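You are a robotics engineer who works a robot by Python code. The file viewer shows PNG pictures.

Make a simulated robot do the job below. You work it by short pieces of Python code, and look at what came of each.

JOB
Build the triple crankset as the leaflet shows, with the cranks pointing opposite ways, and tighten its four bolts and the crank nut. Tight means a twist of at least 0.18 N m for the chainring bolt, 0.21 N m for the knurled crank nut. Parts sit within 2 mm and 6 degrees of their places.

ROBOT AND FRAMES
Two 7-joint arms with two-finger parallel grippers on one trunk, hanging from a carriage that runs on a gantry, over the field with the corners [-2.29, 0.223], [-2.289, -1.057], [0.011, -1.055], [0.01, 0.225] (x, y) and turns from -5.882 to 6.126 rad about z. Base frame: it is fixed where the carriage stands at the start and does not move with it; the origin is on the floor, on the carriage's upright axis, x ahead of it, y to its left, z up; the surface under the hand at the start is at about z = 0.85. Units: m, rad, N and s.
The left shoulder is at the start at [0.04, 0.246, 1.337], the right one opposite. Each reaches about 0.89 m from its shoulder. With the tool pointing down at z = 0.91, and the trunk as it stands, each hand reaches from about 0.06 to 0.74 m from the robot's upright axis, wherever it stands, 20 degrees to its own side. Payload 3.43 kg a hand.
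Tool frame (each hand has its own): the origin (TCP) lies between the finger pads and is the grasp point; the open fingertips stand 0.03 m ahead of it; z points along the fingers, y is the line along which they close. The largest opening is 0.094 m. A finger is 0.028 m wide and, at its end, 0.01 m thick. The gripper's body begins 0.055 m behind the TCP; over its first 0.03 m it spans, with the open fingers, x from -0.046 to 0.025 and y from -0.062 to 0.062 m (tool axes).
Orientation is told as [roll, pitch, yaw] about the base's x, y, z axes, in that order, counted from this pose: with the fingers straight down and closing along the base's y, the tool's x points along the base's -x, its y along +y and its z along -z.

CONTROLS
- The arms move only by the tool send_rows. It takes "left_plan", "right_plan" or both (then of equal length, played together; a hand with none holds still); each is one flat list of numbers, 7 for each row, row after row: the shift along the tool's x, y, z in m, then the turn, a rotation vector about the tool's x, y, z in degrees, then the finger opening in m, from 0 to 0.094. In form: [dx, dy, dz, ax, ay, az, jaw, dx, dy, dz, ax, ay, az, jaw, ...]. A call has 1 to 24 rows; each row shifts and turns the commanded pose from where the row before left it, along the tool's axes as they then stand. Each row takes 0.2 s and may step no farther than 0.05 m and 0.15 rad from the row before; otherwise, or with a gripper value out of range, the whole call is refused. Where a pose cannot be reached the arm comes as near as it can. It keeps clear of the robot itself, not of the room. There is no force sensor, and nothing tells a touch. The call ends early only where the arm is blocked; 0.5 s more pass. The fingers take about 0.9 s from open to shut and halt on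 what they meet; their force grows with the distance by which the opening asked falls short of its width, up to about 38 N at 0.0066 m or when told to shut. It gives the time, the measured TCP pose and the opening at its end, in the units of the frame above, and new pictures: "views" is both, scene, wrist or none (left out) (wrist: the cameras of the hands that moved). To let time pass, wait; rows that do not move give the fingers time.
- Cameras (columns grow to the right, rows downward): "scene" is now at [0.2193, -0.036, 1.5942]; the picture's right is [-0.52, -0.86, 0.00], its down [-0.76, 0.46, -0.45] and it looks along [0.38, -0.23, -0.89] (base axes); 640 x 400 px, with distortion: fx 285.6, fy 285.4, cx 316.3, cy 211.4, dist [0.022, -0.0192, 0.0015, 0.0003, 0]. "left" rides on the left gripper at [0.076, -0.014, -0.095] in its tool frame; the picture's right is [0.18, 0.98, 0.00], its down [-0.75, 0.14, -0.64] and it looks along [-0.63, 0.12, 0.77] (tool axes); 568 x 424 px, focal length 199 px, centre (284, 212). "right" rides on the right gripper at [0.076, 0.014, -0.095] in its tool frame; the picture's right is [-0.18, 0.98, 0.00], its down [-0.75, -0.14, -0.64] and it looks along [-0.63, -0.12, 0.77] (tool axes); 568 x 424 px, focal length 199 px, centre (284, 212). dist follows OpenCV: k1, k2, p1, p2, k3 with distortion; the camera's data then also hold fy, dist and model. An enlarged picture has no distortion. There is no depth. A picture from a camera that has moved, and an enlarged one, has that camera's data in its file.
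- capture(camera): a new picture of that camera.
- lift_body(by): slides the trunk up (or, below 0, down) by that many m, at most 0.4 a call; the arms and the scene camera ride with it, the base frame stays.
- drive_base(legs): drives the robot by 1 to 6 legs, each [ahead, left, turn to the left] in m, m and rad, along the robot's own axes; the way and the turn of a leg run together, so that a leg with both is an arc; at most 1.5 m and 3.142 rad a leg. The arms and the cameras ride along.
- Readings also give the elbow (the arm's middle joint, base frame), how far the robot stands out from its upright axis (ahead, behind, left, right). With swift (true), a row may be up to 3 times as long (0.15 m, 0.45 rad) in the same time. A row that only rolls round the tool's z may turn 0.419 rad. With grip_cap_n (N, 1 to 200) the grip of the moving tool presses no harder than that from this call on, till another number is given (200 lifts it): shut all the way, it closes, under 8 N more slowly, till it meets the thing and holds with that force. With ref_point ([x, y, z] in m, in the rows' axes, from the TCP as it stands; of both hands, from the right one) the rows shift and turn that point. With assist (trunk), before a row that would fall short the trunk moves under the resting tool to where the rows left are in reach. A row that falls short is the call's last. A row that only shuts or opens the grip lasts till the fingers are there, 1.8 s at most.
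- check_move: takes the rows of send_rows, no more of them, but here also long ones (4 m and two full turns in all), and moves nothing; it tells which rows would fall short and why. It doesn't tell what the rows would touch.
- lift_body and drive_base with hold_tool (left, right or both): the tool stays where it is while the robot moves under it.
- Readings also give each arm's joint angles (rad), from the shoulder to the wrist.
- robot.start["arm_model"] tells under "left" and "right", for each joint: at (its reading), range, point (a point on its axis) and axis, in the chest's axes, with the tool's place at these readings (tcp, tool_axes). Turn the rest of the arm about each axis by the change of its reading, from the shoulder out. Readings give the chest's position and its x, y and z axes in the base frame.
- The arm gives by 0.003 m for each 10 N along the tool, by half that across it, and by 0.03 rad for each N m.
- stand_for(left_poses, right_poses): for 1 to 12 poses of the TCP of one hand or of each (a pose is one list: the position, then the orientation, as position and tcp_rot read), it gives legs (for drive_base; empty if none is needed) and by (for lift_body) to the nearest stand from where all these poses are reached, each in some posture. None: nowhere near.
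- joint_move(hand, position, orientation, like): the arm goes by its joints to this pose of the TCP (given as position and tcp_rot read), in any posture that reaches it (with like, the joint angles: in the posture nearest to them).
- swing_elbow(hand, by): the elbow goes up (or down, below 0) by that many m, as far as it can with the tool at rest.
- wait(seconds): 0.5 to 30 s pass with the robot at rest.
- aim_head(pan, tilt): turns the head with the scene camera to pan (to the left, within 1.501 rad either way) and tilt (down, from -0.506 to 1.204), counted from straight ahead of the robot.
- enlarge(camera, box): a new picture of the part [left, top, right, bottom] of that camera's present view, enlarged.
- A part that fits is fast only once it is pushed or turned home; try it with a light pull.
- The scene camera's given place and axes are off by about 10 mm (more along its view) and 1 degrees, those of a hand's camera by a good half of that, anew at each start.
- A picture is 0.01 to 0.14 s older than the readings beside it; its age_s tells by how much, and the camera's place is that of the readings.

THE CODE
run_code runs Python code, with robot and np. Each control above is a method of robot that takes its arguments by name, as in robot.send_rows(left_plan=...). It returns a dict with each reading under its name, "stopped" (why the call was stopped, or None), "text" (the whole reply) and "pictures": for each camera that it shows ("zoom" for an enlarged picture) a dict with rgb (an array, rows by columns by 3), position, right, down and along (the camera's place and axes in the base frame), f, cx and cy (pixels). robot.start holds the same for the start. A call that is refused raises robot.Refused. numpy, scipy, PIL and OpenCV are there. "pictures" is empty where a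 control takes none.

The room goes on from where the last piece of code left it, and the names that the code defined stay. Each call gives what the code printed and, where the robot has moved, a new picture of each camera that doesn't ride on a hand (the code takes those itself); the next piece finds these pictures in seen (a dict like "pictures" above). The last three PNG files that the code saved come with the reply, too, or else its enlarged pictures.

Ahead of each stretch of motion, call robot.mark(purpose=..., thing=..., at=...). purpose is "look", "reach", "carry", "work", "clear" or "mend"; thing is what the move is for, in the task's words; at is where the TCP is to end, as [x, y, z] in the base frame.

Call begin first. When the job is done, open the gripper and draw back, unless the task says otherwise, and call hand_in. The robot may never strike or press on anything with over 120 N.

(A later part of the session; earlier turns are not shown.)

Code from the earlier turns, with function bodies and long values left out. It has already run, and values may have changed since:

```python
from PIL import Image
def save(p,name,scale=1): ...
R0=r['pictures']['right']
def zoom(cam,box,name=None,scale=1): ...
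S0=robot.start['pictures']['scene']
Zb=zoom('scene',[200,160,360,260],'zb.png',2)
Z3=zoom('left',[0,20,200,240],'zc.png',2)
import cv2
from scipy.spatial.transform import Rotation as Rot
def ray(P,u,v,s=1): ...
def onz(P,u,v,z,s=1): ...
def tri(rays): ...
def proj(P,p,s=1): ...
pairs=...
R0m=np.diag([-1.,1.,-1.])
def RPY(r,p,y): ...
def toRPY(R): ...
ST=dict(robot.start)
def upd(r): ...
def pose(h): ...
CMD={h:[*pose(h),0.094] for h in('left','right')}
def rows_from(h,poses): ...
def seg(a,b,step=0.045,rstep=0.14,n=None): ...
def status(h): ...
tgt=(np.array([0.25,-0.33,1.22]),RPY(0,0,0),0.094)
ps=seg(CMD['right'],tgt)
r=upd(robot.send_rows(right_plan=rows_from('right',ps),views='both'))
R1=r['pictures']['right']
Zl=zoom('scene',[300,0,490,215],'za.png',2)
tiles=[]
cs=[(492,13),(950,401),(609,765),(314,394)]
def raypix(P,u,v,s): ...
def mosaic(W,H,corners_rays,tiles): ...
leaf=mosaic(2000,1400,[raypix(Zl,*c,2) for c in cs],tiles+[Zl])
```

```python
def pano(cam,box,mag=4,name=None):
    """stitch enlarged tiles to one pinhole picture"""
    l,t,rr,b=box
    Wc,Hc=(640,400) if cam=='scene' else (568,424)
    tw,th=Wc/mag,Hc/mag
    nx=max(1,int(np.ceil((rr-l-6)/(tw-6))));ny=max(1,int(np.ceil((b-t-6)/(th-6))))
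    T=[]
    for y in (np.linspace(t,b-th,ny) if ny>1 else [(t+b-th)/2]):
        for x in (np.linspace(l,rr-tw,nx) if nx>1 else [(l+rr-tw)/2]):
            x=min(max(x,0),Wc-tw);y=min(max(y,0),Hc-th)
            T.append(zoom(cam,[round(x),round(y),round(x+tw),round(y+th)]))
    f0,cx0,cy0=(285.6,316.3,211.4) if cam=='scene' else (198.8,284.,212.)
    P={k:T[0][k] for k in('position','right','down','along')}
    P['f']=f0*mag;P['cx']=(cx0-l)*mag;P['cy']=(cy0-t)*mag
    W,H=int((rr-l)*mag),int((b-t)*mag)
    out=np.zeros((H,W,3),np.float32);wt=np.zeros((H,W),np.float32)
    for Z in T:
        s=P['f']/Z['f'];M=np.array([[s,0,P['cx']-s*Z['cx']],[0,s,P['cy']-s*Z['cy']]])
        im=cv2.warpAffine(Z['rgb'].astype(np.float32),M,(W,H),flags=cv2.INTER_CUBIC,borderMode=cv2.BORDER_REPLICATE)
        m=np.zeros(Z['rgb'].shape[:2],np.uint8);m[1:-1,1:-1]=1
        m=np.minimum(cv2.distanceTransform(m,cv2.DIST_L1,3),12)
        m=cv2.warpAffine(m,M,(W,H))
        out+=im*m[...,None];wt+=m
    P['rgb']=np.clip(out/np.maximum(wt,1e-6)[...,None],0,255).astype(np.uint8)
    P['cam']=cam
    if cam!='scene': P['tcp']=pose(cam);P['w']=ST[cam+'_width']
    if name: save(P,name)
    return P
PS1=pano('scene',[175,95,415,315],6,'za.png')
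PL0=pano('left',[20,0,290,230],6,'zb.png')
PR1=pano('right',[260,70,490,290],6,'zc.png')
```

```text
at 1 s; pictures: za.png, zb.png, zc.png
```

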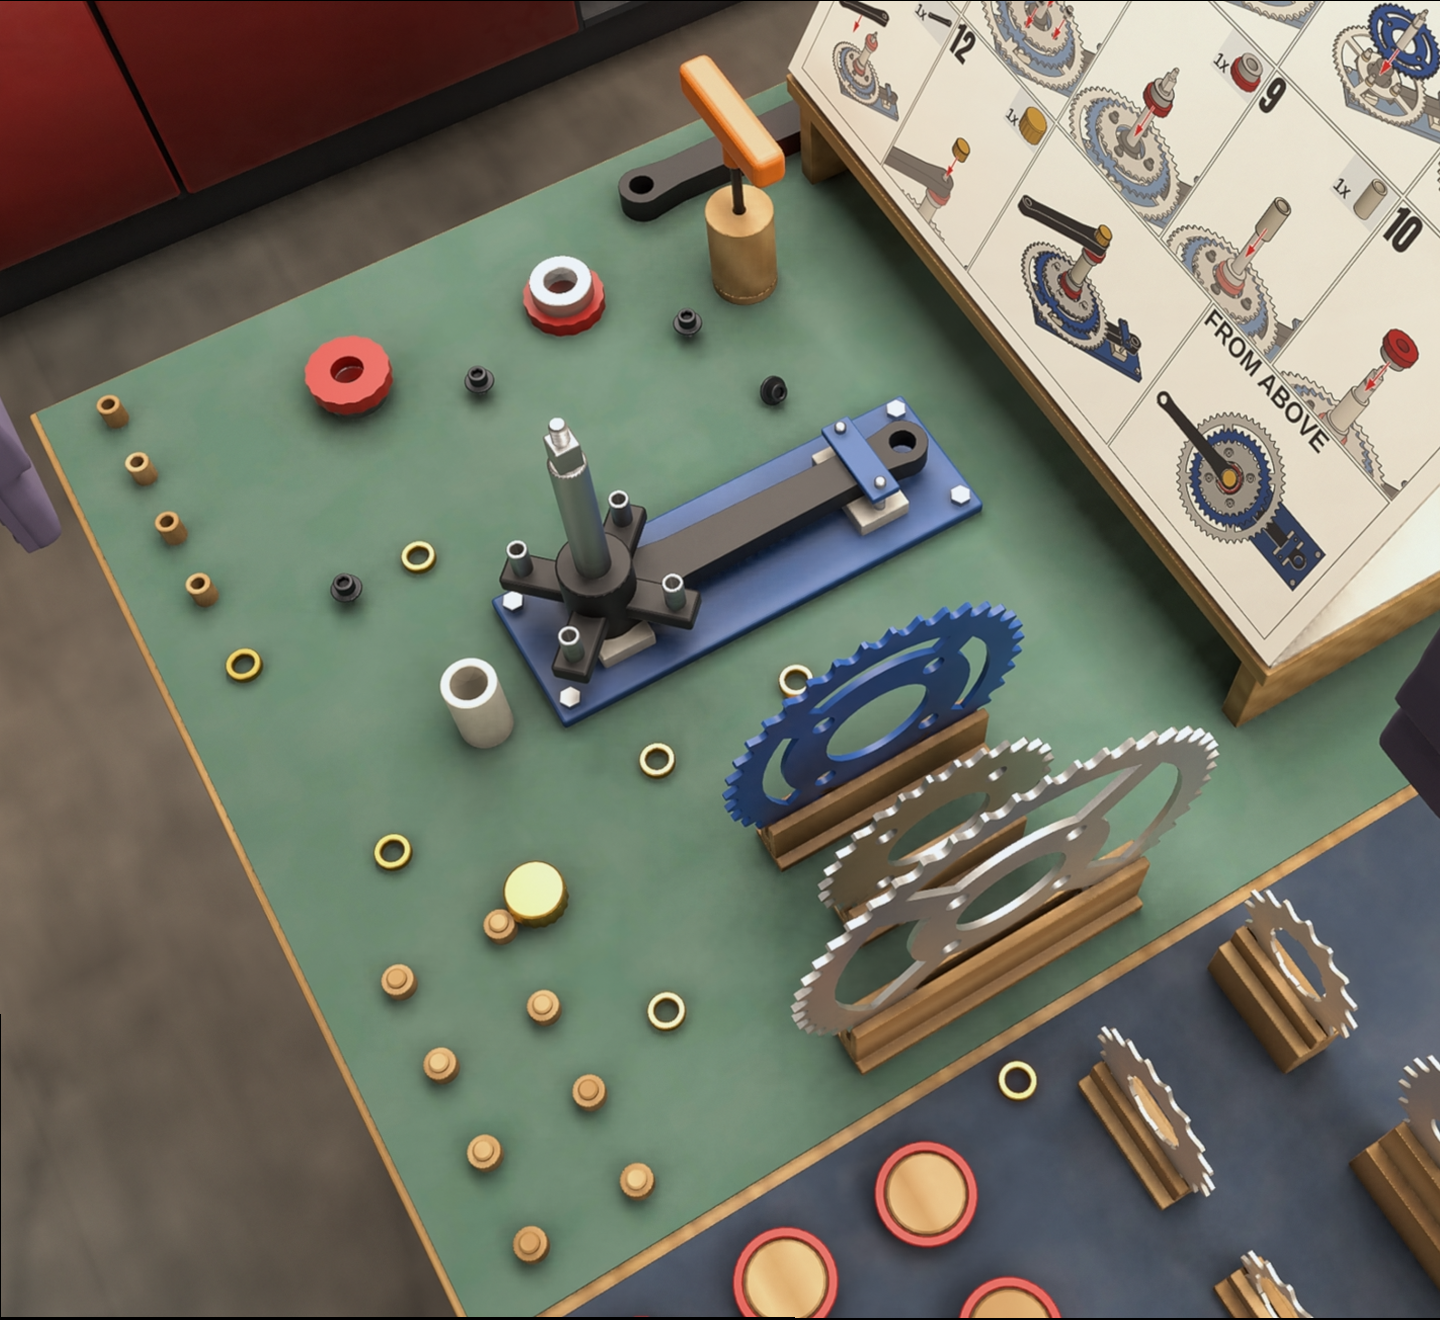

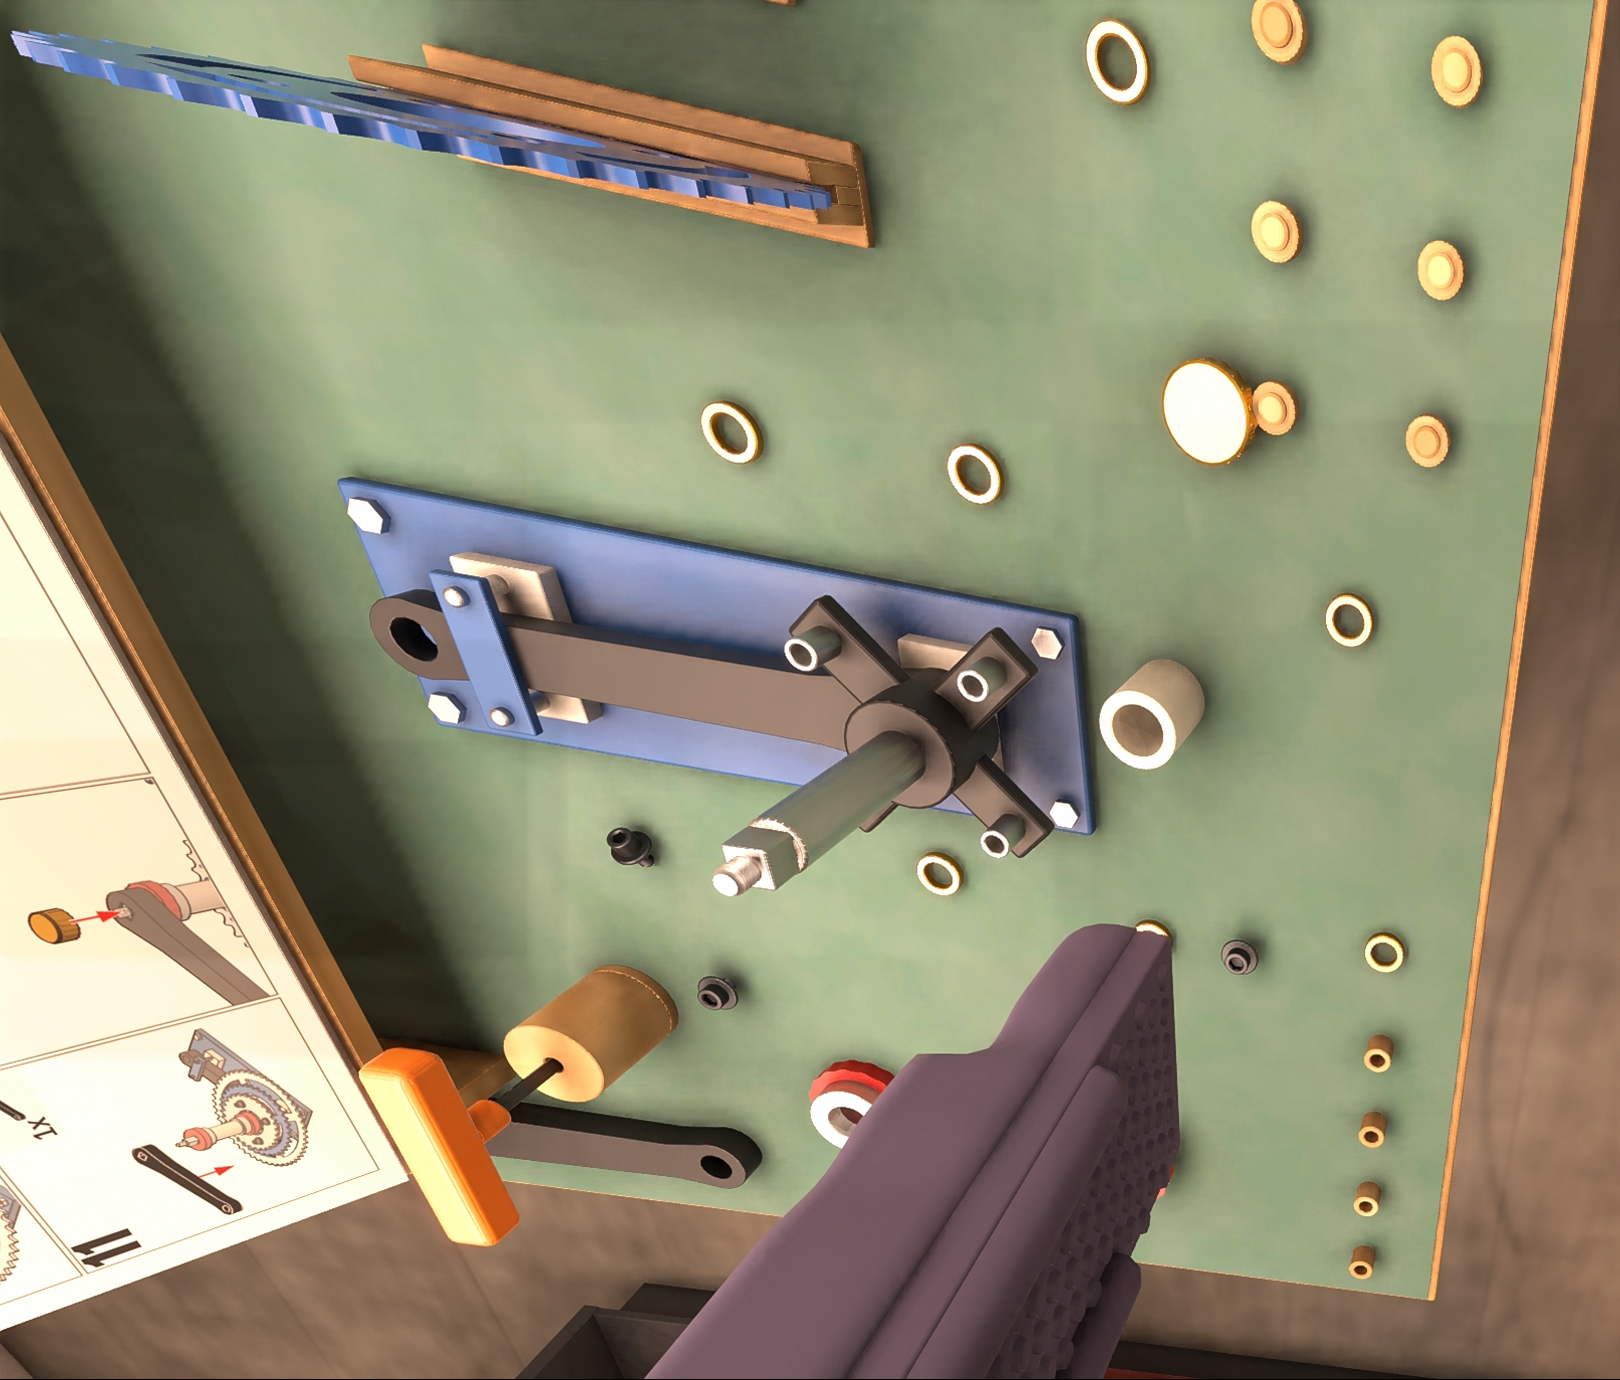

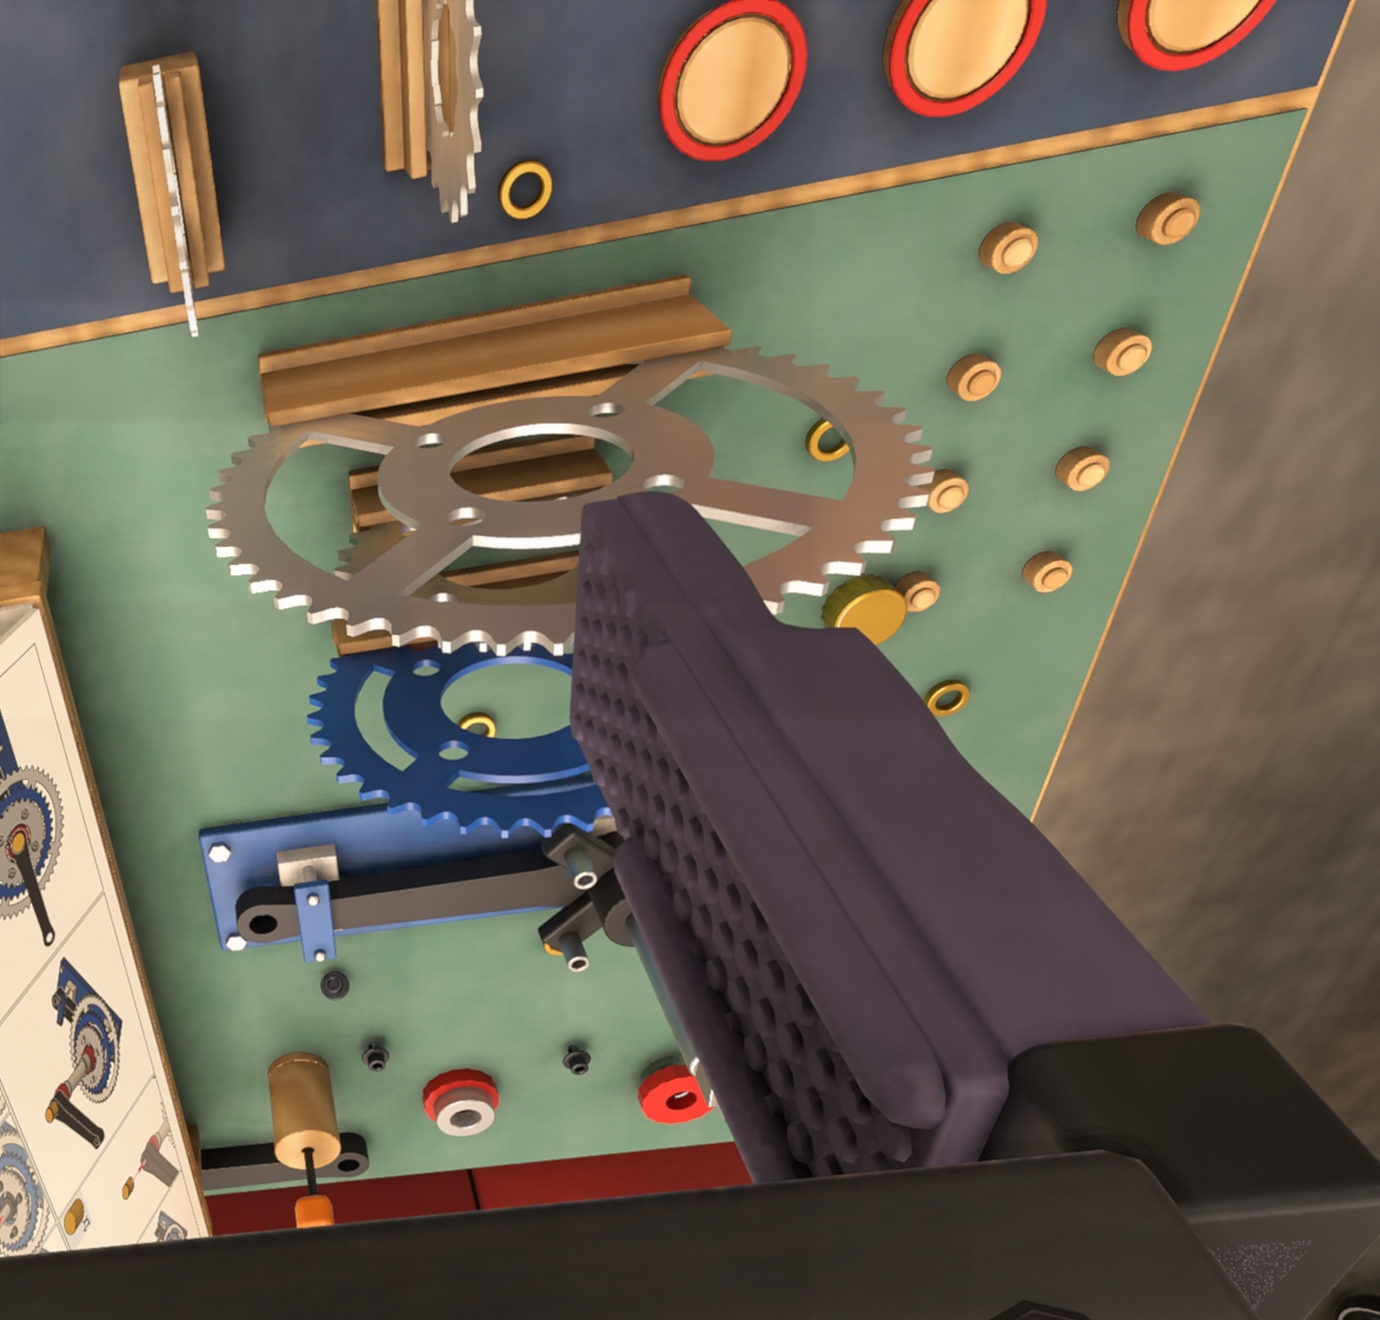

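```python
from scipy.optimize import least_squares
R0['cam']='right';R0['tcp']=(np.array(robot.start['right_position']),RPY(*robot.start['right_tcp_rot']))
def up2(P,s):
    Q=dict(P);Q['f']=P['f']*s;Q['cx']=(P['cx']+.5)*s-.5;Q['cy']=(P['cy']+.5)*s-.5
    Q['rgb']=cv2.resize(P['rgb'],None,fx=s,fy=s,interpolation=cv2.INTER_CUBIC);return Q
PR0=up2(R0,2)
VIEWS={'S1':PS1,'L0':PL0,'R1':PR1,'R0':PR0}
OBS={
'pA1':{'S1':(397,979),'L0':(1428,441),'R1':(1052,575),'R0':(926,216)},
'pA2':{'S1':(439,1062),'L0':(1441,269),'R1':(1128-40,471),'R0':(947,160)},
'pA3':{'S1':(484,1150),'L0':(1458,68),'R1':(1128,355),'R0':(970,95)},
'pA4':{'S1':(530,1243),'R1':(1177,221),'R0':(1000,16)},
'pB1':{'S1':(498,923),'L0':(1272,408),'R1':(921,595)},
'pB2':{'S1':(542,1004),'L0':(1275,231),'R1':(951,494),'R0':(883,172)},
'pB3':{'S1':(588,1089),'L0':(1277,26),'R1':(980,381),'R0':(901,109)},
'pB4':{'S1':(637,1178),'R1':(1015,251),'R0':(922,33)},
'nut':{'S1':(534,890),'L0':(1206,412),'R1':(870,616),'R0':(845,237)},
'sp_a':{'S1':(657,759),'L0':(974,474)},
'sp_b':{'S1':(796,680),'L0':(730,432)},
'sp_c':{'S1':(393,850),'L0':(1349,620),'R1':(949,698),'R0':(876,281)},
'sp_d':{'S1':(243,663),'L0':(1384,952),'R0':(862,379)},
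'sp_f':{'S1':(666,1010),'L0':(1117,61),'R0':(833,144)},
'sp_g':{'S1':(1018,1080),'R1':(526,190)},
'post1':{'S1':(517,550),'L0':(994,843)},
'post2':{'S1':(569,636),'L0':(972,684)},
'post3':{'S1':(672,583),'L0':(801,654),'R1':(586,880)},
'post4':{'S1':(618,500),'R1':(578,963)},
'spin':{'S1':(557,426),'L0':(726,882)},
'sleeve':{'S1':(469,682),'L0':(1137,730),'R0':(817,341)},
'pb1':{'S1':(570,696),'L0':(1045,643)},
'pb2':{'S1':(513,600),'L0':(1063,814)},
'pb3':{'S1':(960,494),'L0':(365,516),'R1':(219,853),'R0':(568,355)},
'pb4':{'S1':(896,408),'L0':(443,709),'R1':(235,943),'R0':(577,397)},
'hole':{'S1':(902,440),'L0':(410,640),'R1':(262,924)},
'cl1':{'S1':(880,482),'L0':(454,597),'R1':(313,900)},
'cl2':{'S1':(840,427),'L0':(500,717),'R1':(320,956)},
'cupA':{'S1':(560,280),'R1':(466,1117),'R0':(671,474)},
'cupB':{'S1':(347,369),'R1':(681,1099)},
'crhole':{'S1':(641,184),'L0':(716,1165),'R1':(348,1165)},
'keyh':{'S1':(739,209),'L0':(552,1064),'R1':(308,1153)},
'bolt1':{'S1':(345,581),'L0':(1237,961)},
'bolt2':{'S1':(479,373),'R1':(579,1068)},
'bolt3':{'S1':(687,315),'L0':(710,998),'R1':(377,1064)},
'bolt4':{'S1':(779,392),'L0':(618,838),'R1':(336,984)},
't1':{'S1':(108,404),'L0':(1360,1269)},
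't2':{'S1':(137,462),'L0':(1365,1205)},
't3':{'S1':(167,522),'L0':(1372,1136)},
't4':{'S1':(198,583),'L0':(1377,1058)},
}
CAL={'scene':np.zeros(6),'left':np.zeros(6),'right':np.zeros(6)}
def cal(P,c=None):
    c=CAL[P['cam']] if c is None else c
    A=np.stack([P['right'],P['down'],P['along']],1)
    U,_,Vt=np.linalg.svd(A);A=U@Vt
    Q=dict(P);Q['position']=P['position']+A@c[:3];A=A@Rot.from_rotvec(c[3:]).as_matrix()
    Q['right'],Q['down'],Q['along']=A.T;return Q
FLAT=[['pA1','pA2','pA3','pA4','pB1','pB2','pB3','pB4'],['sp_a','sp_b','sp_c','sp_d','sp_f','sp_g'],['post1','post2','post3','post4'],['pb1','pb2','pb3','pb4'],['t1','t2','t3','t4'],['bolt1','bolt2','bolt3']]
PT={}
def BA(extra=None,verbose=True):
    names=[k for k in OBS if len(OBS[k])>1];cams=['scene','left','right']
    x0=np.concatenate([CAL[c] for c in cams]+[PT[k] if k in PT else tri([ray(cal(VIEWS[v]),*uv) for v,uv in OBS[k].items()])[0] for k in names])
    def res(x):
        C={c:x[6*i:6*i+6] for i,c in enumerate(cams)};X=dict(zip(names,x[18:].reshape(-1,3)))
        V={v:cal(P,C[P['cam']]) for v,P in VIEWS.items()};r=[]
        for k in names:
            for v,uv in OBS[k].items(): r+=list((proj(V[v],X[k])-uv)/1.2)
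        for g in FLAT:
            z=np.array([X[k][2] for k in g]);r+=list((z-z.mean())/0.0003)
        r+=list(C['scene']/[.007,.007,.012,.012,.012,.012])
        for c in('left','right'): r+=list(C[c]/[.004,.004,.006,.007,.007,.007])
        if extra: r+=extra(C,X)
        return np.array(r)
    s=least_squares(res,x0,loss='soft_l1',x_scale=0.001)
    for i,c in enumerate(cams): CAL[c]=s.x[6*i:6*i+6]
    PT.update(dict(zip(names,s.x[18:].reshape(-1,3))))
    sd=np.sqrt(np.diag(np.linalg.inv(s.jac.T@s.jac)))
    for i,c in enumerate(cams): print(c,CAL[c],'sd',sd[6*i:6*i+6])
    if verbose:
        for k in names: print(k,PT[k],{v:float(np.linalg.norm(proj(cal(VIEWS[v]),PT[k])-uv).round(1)) for v,uv in OBS[k].items()})
BA()
for P in (PR1,PL0):
    p,R=P['tcp']
    for y in(-.047,.047):
        for x in(-.014,.014): print(P['cam'],x,y,proj(cal(P),p+R@[x,y,.03]),proj(P,p+R@[x,y,.03]))
```

```text
scene [ 0.0071 -0.0035 -0.0078 -0.0073  0.0115  0.0044] sd [0.0041 0.0036 0.0043 0.0049 0.0045 0.0035]
left [ 0.0021  0.0007  0.0012 -0.0038 -0.0096  0.0131] sd [0.0033 0.003  0.0043 0.0045 0.0044 0.0041]
right [-0.0004 -0.0007  0.0018 -0.0066 -0.0055 -0.0001] sd [0.0032 0.0031 0.0043 0.0034 0.0032 0.0036]
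pA1 [0.5076 0.0054 0.8642] {'S1': 0.6, 'L0': 0.6, 'R1': 0.9, 'R0': 0.1}
pA2 [0.4637 0.0058 0.8642] {'S1': 0.6, 'L0': 0.1, 'R1': 0.8, 'R0': 0.6}
pA3 [0.4197 0.0062 0.8642] {'S1': 0.3, 'L0': 1.5, 'R1': 0.6, 'R0': 0.7}
pA4 [0.3759 0.0072 0.8643] {'S1': 1.1, 'R1': 0.8, 'R0': 0.5}
pB1 [ 0.5072 -0.0448  0.8642] {'S1': 1.2, 'L0': 0.7, 'R1': 0.6}
pB2 [ 0.4633 -0.0439  0.8644] {'S1': 0.5, 'L0': 0.8, 'R1': 1.5, 'R0': 0.9}
pB3 [ 0.4197 -0.0436  0.8643] {'S1': 0.1, 'L0': 0.6, 'R1': 0.5, 'R0': 0.7}
pB4 [ 0.3755 -0.0433  0.8643] {'S1': 0.5, 'R1': 0.9, 'R0': 0.9}
nut [ 0.5115 -0.0652  0.8672] {'S1': 0.2, 'L0': 0.6, 'R1': 0.8, 'R0': 0.3}
sp_a [ 0.543  -0.1449  0.8593] {'S1': 0.4, 'L0': 0.2}
sp_b [ 0.5445 -0.2227  0.8593] {'S1': 0.4, 'L0': 0.2}
sp_c [ 0.5662 -0.0185  0.8593] {'S1': 0.8, 'L0': 0.3, 'R1': 0.4, 'R0': 0.2}
sp_d [0.6927 0.0018 0.8593] {'S1': 0.4, 'L0': 0.7, 'R0': 0.8}
sp_f [ 0.4341 -0.0895  0.8593] {'S1': 0.1, 'L0': 0.1, 'R0': 0.4}
sp_g [ 0.3268 -0.2048  0.8594] {'S1': 1.1, 'R1': 0.8}
post1 [ 0.6479 -0.1339  0.9121] {'S1': 0.4, 'L0': 0.3}
post2 [ 0.5943 -0.1334  0.9121] {'S1': 0.4, 'L0': 0.2}
post3 [ 0.5944 -0.1871  0.9121] {'S1': 0.5, 'L0': 0.5, 'R1': 1.5}
post4 [ 0.6479 -0.1879  0.9121] {'S1': 1.5, 'R1': 1.3}
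spin [ 0.6208 -0.1591  1.025 ] {'S1': 0.7, 'L0': 0.4}
sleeve [ 0.6049 -0.085   0.8973] {'S1': 0.7, 'L0': 0.2, 'R0': 1.5}
pb1 [ 0.5905 -0.1248  0.8661] {'S1': 0.5, 'L0': 0.3}
pb2 [ 0.6521 -0.1252  0.8661] {'S1': 0.3, 'L0': 0.2}
pb3 [ 0.5888 -0.3472  0.8661] {'S1': 0.4, 'L0': 0.2, 'R1': 0.1, 'R0': 0.4}
pb4 [ 0.6509 -0.348   0.8661] {'S1': 0.5, 'L0': 0.4, 'R1': 0.5, 'R0': 0.3}
hole [ 0.62   -0.3317  0.8871] {'S1': 1.3, 'L0': 0.7, 'R1': 0.9}
cl1 [ 0.6012 -0.3059  0.8941] {'S1': 0.6, 'L0': 0.2, 'R1': 0.9}
cl2 [ 0.6391 -0.3062  0.894 ] {'S1': 0.4, 'L0': 0.2, 'R1': 0.6}
cupA [ 0.8111 -0.2351  0.8729] {'S1': 0.7, 'R1': 0.6, 'R0': 1.1}
cupB [ 0.8165 -0.1132  0.8733] {'S1': 0.1, 'R1': 0.1}
crhole [ 0.8509 -0.3062  0.8693] {'S1': 0.7, 'L0': 0.6, 'R1': 0.1}
keyh [ 0.7743 -0.3272  0.9101] {'S1': 0.2, 'L0': 0.8, 'R1': 1.7}
bolt1 [ 0.702  -0.0587  0.8697] {'S1': 1.5, 'L0': 1.5}
bolt2 [ 0.7814 -0.1711  0.8698] {'S1': 0.5, 'R1': 0.7}
bolt3 [ 0.7574 -0.2828  0.8697] {'S1': 0.9, 'L0': 0.2, 'R1': 0.6}
bolt4 [ 0.6911 -0.3001  0.8666] {'S1': 0.9, 'L0': 0.6, 'R1': 1.1}
t1 [0.8661 0.0013 0.8669] {'S1': 0.4, 'L0': 0.4}
t2 [0.8241 0.0018 0.8669] {'S1': 0.4, 'L0': 0.4}
t3 [0.7825 0.0026 0.8669] {'S1': 0.8, 'L0': 0.7}
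t4 [0.7406 0.0027 0.8669] {'S1': 0.6, 'L0': 0.5}
right -0.014 -0.047 [-189.1192  817.0201] [-195.5503  819.9301]
right 0.014 -0.047 [-275.6134  635.7396] [-280.7822  640.1536]
right -0.014 0.047 [530.4056 705.2534] [515.0098 709.4776]
right 0.014 0.047 [534.6864 492.5529] [517.7043 500.0335]
left -0.014 -0.047 [1175.6644 1133.7218] [1185.4117 1138.767 ]
left 0.014 -0.047 [1163.4298  920.614 ] [1179.0571  927.8997]
left -0.014 0.047 [1902.1928 1234.6184] [1904.0618 1248.4191]
left 0.014 0.047 [1982.7348 1049.8247] [1987.3259 1067.6035]
at 1 s; pictures: none, as the robot has not moved
```

```python
FR=pano('right',[150,140,440,300],6,'za.png')
FL=pano('left',[130,140,420,300],6,'zb.png')
for P in (FR,FL):
    p,R=P['tcp']
    for y in(-.047,.047):
        for x in(-.014,.014): print(P['cam'],x,y,proj(cal(P),p+R@[x,y,.03]),proj(P,p+R@[x,y,.03]))
```

```text
right -0.014 -0.047 [470.8808 397.0201] [464.4497 399.9301]
right 0.014 -0.047 [384.3866 215.7396] [379.2178 220.1536]
right -0.014 0.047 [1190.4056  285.2534] [1175.0098  289.4776]
right 0.014 0.047 [1194.6864   72.5529] [1177.7043   80.0335]
left -0.014 -0.047 [515.6644 293.7218] [525.4117 298.767 ]
left 0.014 -0.047 [503.4298  80.614 ] [519.0571  87.8997]
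left -0.014 0.047 [1242.1928  394.6184] [1244.0618  408.4191]
left 0.014 0.047 [1322.7348  209.8247] [1327.3259  227.6035]
at 1 s; pictures: za.png, zb.png
```

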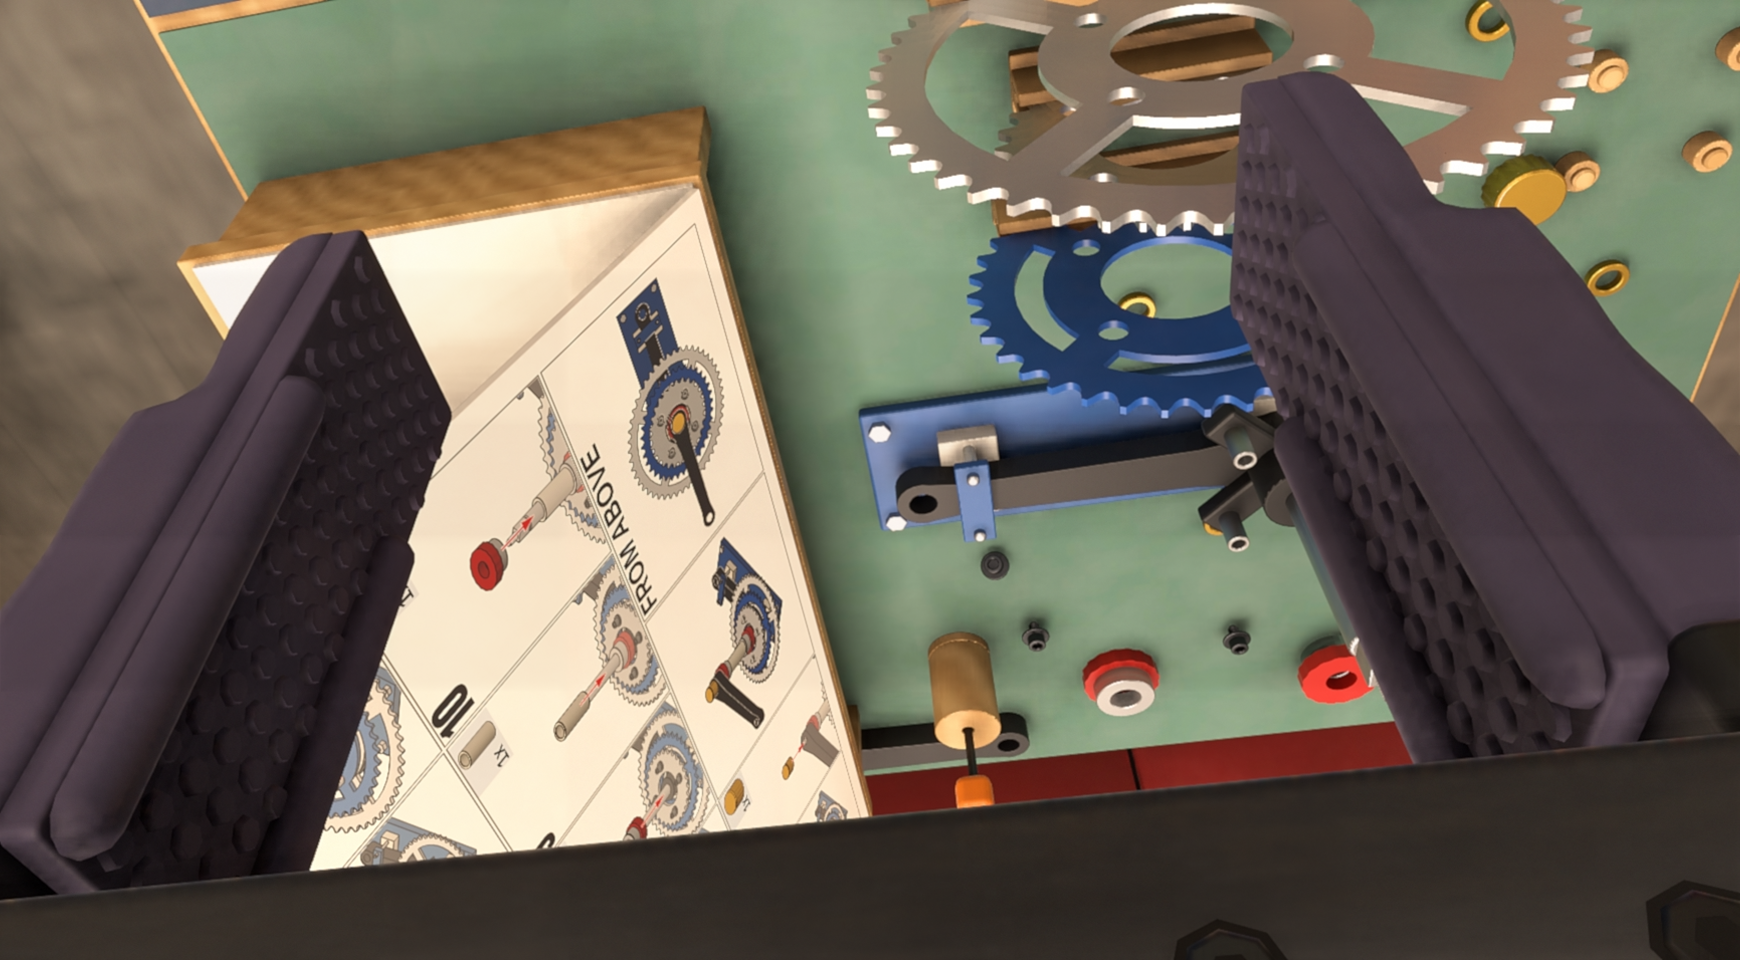

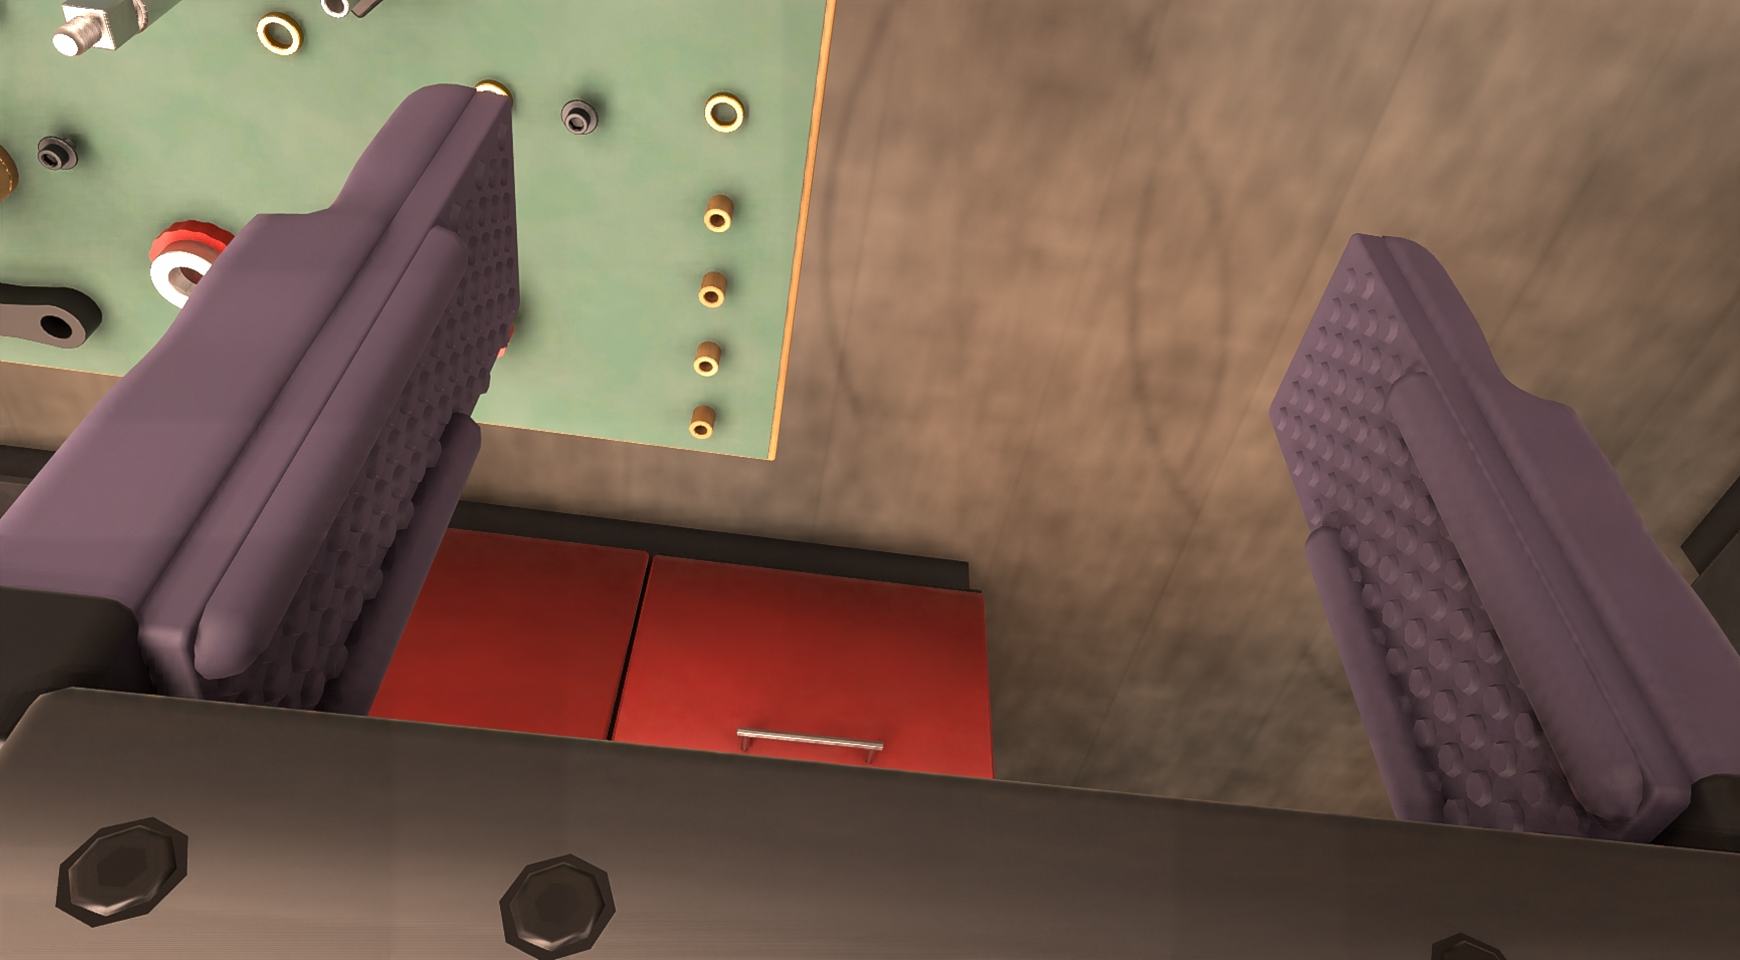

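```python
GR=pano('right',[100,270,470,345],4,'za.png')
GL=pano('left',[100,260,470,335],4,'zb.png')
```

```text
at 1 s; pictures: za.png, zb.png
```

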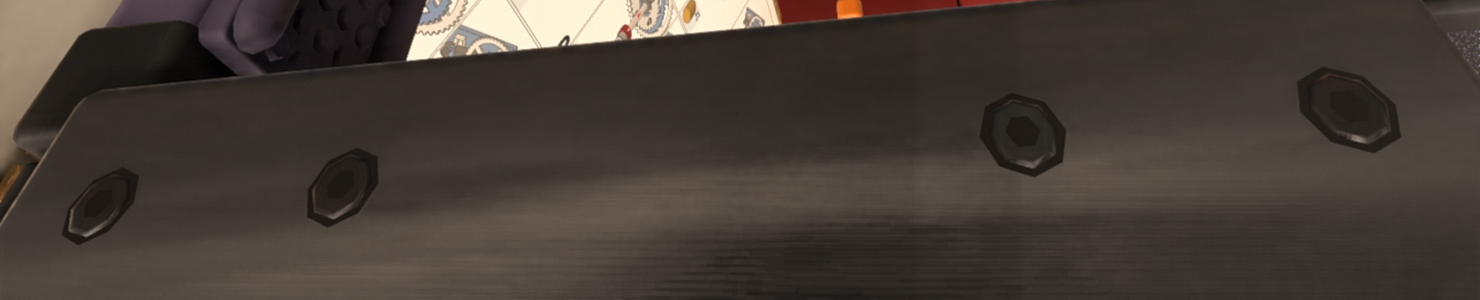

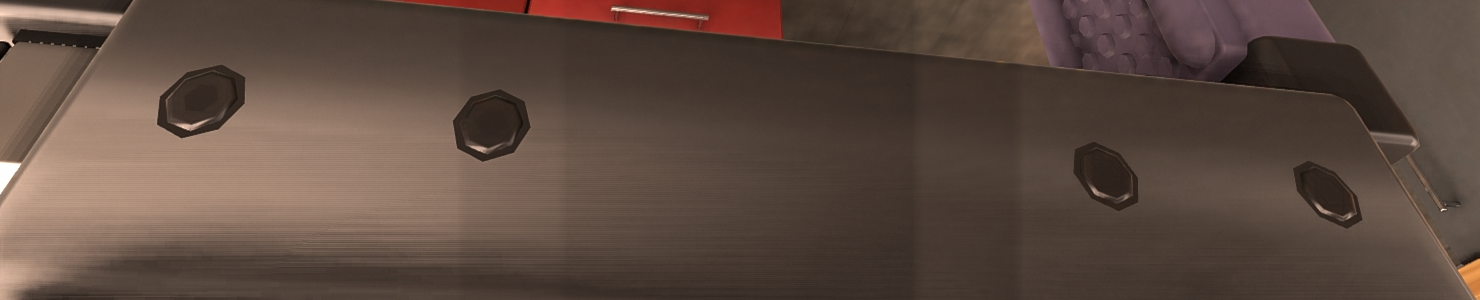

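```python
TOOLOBS=[(FR,'f',1,-1,(363,231)),(FR,'f',-1,-1,(452,415)),(FR,'f',1,1,(1243,86)),(FR,'f',-1,1,(1231,305)),
(FL,'f',1,-1,(511,96)),(FL,'f',-1,-1,(520,305)),(FL,'f',1,1,(1355,233)),(FL,'f',-1,1,(1269,411)),
(GR,'s2',0,-1,(100.5,206)),(GR,'s1',0,-1,(342.5,187.5)),(GR,'s1',0,1,(1023,135)),(GR,'s2',0,1,(1349,110)),
(GL,'s2',0,-1,(201,101)),(GL,'s1',0,-1,(492,125)),(GL,'s1',0,1,(1106,176)),(GL,'s2',0,1,(1328,194))]
TG=np.array([.014,.0495,.03, .018,-.062,.026,.045])
VOFF={}
def BA(verbose=True,free=()):
    global TG
    names=[k for k in OBS if len(OBS[k])>1];cams=['scene','left','right']
    x0=np.concatenate([CAL[c] for c in cams]+[TG]+[PT[k] if k in PT else tri([ray(cal(VIEWS[v]),*uv) for v,uv in OBS[k].items()])[0] for k in names])
    def res(x):
        C={c:x[6*i:6*i+6] for i,c in enumerate(cams)};g=x[18:25];X=dict(zip(names,x[25:].reshape(-1,3)))
        V={v:cal(P,C[P['cam']]) for v,P in VIEWS.items()};r=[]
        for P,k,sx,sy,uv in TOOLOBS:
            q=[sx*g[0],sy*g[1],g[2]] if k=='f' else [g[3],sy*g[5 if k=='s1' else 6],g[4]]
            r+=list((proj(cal(P,C[P['cam']]),P['tcp'][0]+P['tcp'][1]@q)-uv)/2.)
        for k in names:
            for v,uv in OBS[k].items(): r+=list((proj(V[v],X[k])-uv)/1.2)
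        for gr in FLAT:
            z=np.array([X[k][2] for k in gr]);r+=list((z-z.mean())/0.0003)
        r+=list(C['scene']/[.007,.007,.012,.012,.012,.012])
        for c in('left','right'): r+=list(C[c]/[.004,.004,.006,.007,.007,.007])
        r+=list((g[:3]-[.014,.049,.03])/[.001,.003,.001])
        return np.array(r)
    s=least_squares(res,x0,loss='soft_l1',x_scale=0.001)
    for i,c in enumerate(cams): CAL[c]=s.x[6*i:6*i+6]
    TG=s.x[18:25];PT.update(dict(zip(names,s.x[25:].reshape(-1,3))))
    sd=np.sqrt(np.diag(np.linalg.inv(s.jac.T@s.jac)))
    for i,c in enumerate(cams): print(c,CAL[c],'sd',sd[6*i:6*i+6])
    print('TG',TG,'toolres',(s.fun[:2*len(TOOLOBS)]*2).round(1))
    if verbose:
        for k in names: print(k,PT[k],{v:float(np.linalg.norm(proj(cal(VIEWS[v]),PT[k])-uv).round(1)) for v,uv in OBS[k].items()})
BA()
AM=robot.start['arm_model']
def fk_chest(h,q,allp=False):
    m=AM[h];R=np.eye(3);t=np.zeros(3);pts=[];axs=[]
    for i in range(7):
        a=np.array(m['axis'][i]);a=a/np.linalg.norm(a);c=np.array(m['point'][i])
        pts.append(R@c+t);axs.append(R@a)
        th=q[i]-m['at'][i];K=np.array([[0,-a[2],a[1]],[a[2],0,-a[0]],[-a[1],a[0],0]])
        Ri=np.eye(3)+np.sin(th)*K+(1-np.cos(th))*K@K
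        t=R@(c-Ri@c)+t;R=R@Ri
    p=R@np.array(m['tcp'])+t;Rt=R@np.array(m['tool_axes']).T
    return (p,Rt,np.array(pts),np.array(axs)) if allp else (p,Rt)
for h in('left','right'):
    p,Rt=fk_chest(h,ST[h+'_joint angles']);print(p+ST['chest position'],pose(h)[0]);
    print(fk_chest(h,np.zeros(7),True))
```

```text
scene [ 0.0171 -0.0011 -0.0041 -0.0026 -0.0017  0.0001] sd [0.0026 0.0023 0.0031 0.0033 0.0028 0.0017]
left [-0.0017 -0.0025  0.0004 -0.0128  0.0013  0.0102] sd [0.0003 0.0008 0.0036 0.0026 0.0018 0.0013]
right [-0.0017 -0.0044  0.0072 -0.0147 -0.0037 -0.0057] sd [0.0002 0.0008 0.0034 0.0023 0.0013 0.0014]
TG [ 0.0139  0.0487  0.0297  0.0242 -0.0659  0.0223  0.0406] toolres [-0.7  1.3  1.1  1.  -0.5 -1.7 -0.7 -2.9 -1.   0.7 -0.3  0.6 -0.6 -0.3  0.3 -0.   1.1  1.1  0.3  0.6 -0.7 -0.4  0.  -1.  -0.2  0.7 -0.3  0.4  0.9
 -0.6  0.7 -0.6]
pA1 [0.5102 0.0048 0.8576] {'S1': 0.3, 'L0': 1.0, 'R1': 1.0, 'R0': 1.6}
pA2 [0.4658 0.0047 0.8577] {'S1': 1.1, 'L0': 1.0, 'R1': 0.6, 'R0': 1.2}
pA3 [0.4216 0.0045 0.8577] {'S1': 0.4, 'L0': 3.6, 'R1': 1.3, 'R0': 2.2}
pA4 [0.3778 0.005  0.8577] {'S1': 1.4, 'R1': 1.2, 'R0': 2.0}
pB1 [ 0.5102 -0.0457  0.8578] {'S1': 1.0, 'L0': 0.8, 'R1': 0.4}
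pB2 [ 0.4658 -0.0453  0.8578] {'S1': 1.0, 'L0': 0.5, 'R1': 2.0, 'R0': 2.0}
pB3 [ 0.4219 -0.0454  0.8578] {'S1': 0.3, 'L0': 0.2, 'R1': 1.0, 'R0': 1.8}
pB4 [ 0.3778 -0.0456  0.8578] {'S1': 0.7, 'R1': 1.6, 'R0': 2.3}
nut [ 0.5146 -0.0662  0.8611] {'S1': 0.4, 'L0': 0.7, 'R1': 1.1, 'R0': 1.1}
sp_a [ 0.5472 -0.1463  0.8528] {'S1': 0.1, 'L0': 0.0}
sp_b [ 0.5493 -0.2244  0.8528] {'S1': 0.2, 'L0': 0.1}
sp_c [ 0.5696 -0.0187  0.8528] {'S1': 1.0, 'L0': 0.3, 'R1': 0.7, 'R0': 1.1}
sp_d [0.6978 0.003  0.8528] {'S1': 0.6, 'L0': 0.4, 'R0': 1.2}
sp_f [ 0.4368 -0.0914  0.8528] {'S1': 0.3, 'L0': 0.3, 'R0': 0.6}
sp_g [ 0.3301 -0.2073  0.8529] {'S1': 2.2, 'R1': 1.0}
post1 [ 0.6522 -0.1344  0.9074] {'S1': 0.9, 'L0': 0.6}
post2 [ 0.598  -0.1342  0.9074] {'S1': 0.3, 'L0': 0.2}
post3 [ 0.5983 -0.188   0.9075] {'S1': 0.3, 'L0': 0.2, 'R1': 0.4}
post4 [ 0.6519 -0.1882  0.9074] {'S1': 0.8, 'R1': 0.8}
spin [ 0.6239 -0.1606  1.0211] {'S1': 0.3, 'L0': 0.2}
sleeve [ 0.6089 -0.0857  0.8915] {'S1': 0.9, 'L0': 0.3, 'R0': 2.9}
pb1 [ 0.5947 -0.1256  0.8604] {'S1': 0.6, 'L0': 0.4}
pb2 [ 0.6571 -0.1255  0.8603] {'S1': 0.4, 'L0': 0.3}
pb3 [ 0.5946 -0.3484  0.8603] {'S1': 0.1, 'L0': 0.3, 'R1': 0.2, 'R0': 0.9}
pb4 [ 0.6572 -0.349   0.8603] {'S1': 0.4, 'L0': 0.4, 'R1': 0.0, 'R0': 1.0}
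hole [ 0.6256 -0.3326  0.8818] {'S1': 0.8, 'L0': 0.8, 'R1': 1.1}
cl1 [ 0.6063 -0.3069  0.889 ] {'S1': 0.7, 'L0': 0.2, 'R1': 0.3}
cl2 [ 0.6445 -0.307   0.889 ] {'S1': 0.3, 'L0': 0.1, 'R1': 0.2}
cupA [ 0.8183 -0.2344  0.8678] {'S1': 0.8, 'R1': 0.8, 'R0': 2.1}
cupB [ 0.8234 -0.1116  0.8678] {'S1': 0.5, 'R1': 0.5}
crhole [ 0.8585 -0.3056  0.8648] {'S1': 0.7, 'L0': 0.6, 'R1': 0.2}
keyh [ 0.7806 -0.3272  0.9059] {'S1': 0.1, 'L0': 0.7, 'R1': 1.6}
bolt1 [ 0.7069 -0.0579  0.8648] {'S1': 1.3, 'L0': 1.3}
bolt2 [ 0.7875 -0.1703  0.8648] {'S1': 0.5, 'R1': 0.6}
bolt3 [ 0.764  -0.2827  0.8648] {'S1': 0.8, 'L0': 0.0, 'R1': 0.8}
bolt4 [ 0.6972 -0.3005  0.8615] {'S1': 1.0, 'L0': 0.7, 'R1': 1.3}
t1 [0.8732 0.0041 0.8621] {'S1': 0.9, 'L0': 0.9}
t2 [0.8305 0.0042 0.8621] {'S1': 0.9, 'L0': 0.8}
t3 [0.7881 0.0047 0.862 ] {'S1': 1.0, 'L0': 1.1}
t4 [0.7456 0.0043 0.8621] {'S1': 0.3, 'L0': 0.2}
[0.5319 0.061  1.2457] [0.5315 0.0595 1.2464]
(array([ 0.0402,  0.2461, -0.89  ]), array([[-1.    ,  0.    ,  0.0001],
       [ 0.    ,  1.    , -0.0001],
       [-0.0001, -0.0001, -1.    ]]), array([[ 0.04  ,  0.1732,  0.    ],
       [ 0.04  ,  0.2462,  0.    ],
       [ 0.04  ,  0.2462, -0.1017],
       [ 0.0713,  0.2463, -0.3388],
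       [ 0.04  ,  0.2462, -0.6219],
       [ 0.04  ,  0.2462, -0.7   ],
       [ 0.0401,  0.2461, -0.755 ]]), array([[ 0.    , -1.    ,  0.    ],
       [ 1.    ,  0.    ,  0.0001],
       [-0.0001,  0.0001,  1.    ],
       [-0.0001, -1.    ,  0.0001],
       [ 1.    , -0.0001,  0.0001],
       [-0.0001, -1.    ,  0.0001],
       [-0.0001,  0.0001,  1.    ]]))
[ 0.2914 -0.3268  1.2092] [ 0.2908 -0.3278  1.2096]
(array([ 0.0399, -0.2462, -0.89  ]), array([[-1.    ,  0.0001, -0.0002],
       [ 0.0001,  1.    ,  0.0002],
       [ 0.0002,  0.0002, -1.    ]]), array([[ 0.04  , -0.1732,  0.    ],
       [ 0.04  , -0.2462,  0.    ],
       [ 0.04  , -0.2462, -0.1016],
       [ 0.0712, -0.2463, -0.3388],
       [ 0.0399, -0.2462, -0.6218],
       [ 0.0399, -0.2462, -0.7   ],
       [ 0.0399, -0.2462, -0.755 ]]), array([[ 0.    , -1.    ,  0.    ],
       [-1.    ,  0.    , -0.    ],
       [ 0.    ,  0.0001, -1.    ],
       [-0.0001, -1.    , -0.0001],
       [-1.    ,  0.0001,  0.0001],
       [-0.0001, -1.    , -0.0003],
       [-0.0002,  0.0002, -1.    ]]))
at 1 s; pictures: none, as the robot has not moved
```

```python
def crop(P,c,half,scale,name=None,grid=50):
    u,v=int(round(c[0])),int(round(c[1]));hx,hy=(half,half) if np.isscalar(half) else half
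    M=np.array([[scale,0,-(u-hx)*scale],[0,scale,-(v-hy)*scale]],float)
    im=cv2.warpAffine(P['rgb'],M,(int(2*hx*scale),int(2*hy*scale)),flags=cv2.INTER_CUBIC)
    Q=dict(P);Q['rgb']=im;Q['f']=P['f']*scale;Q['cx']=(P['cx']-(u-hx))*scale;Q['cy']=(P['cy']-(v-hy))*scale
    if name: save(Q,name)
    return Q
C1=crop(PS1,(970,840),(270,250),3,'za.png')
C2=crop(PR1,(570,570),(380,290),2,'zb.png')
C3=crop(PR0,(720,180),(200,140),4,'zc.png')
```

```text
at 1 s; pictures: za.png, zb.png, zc.png
```

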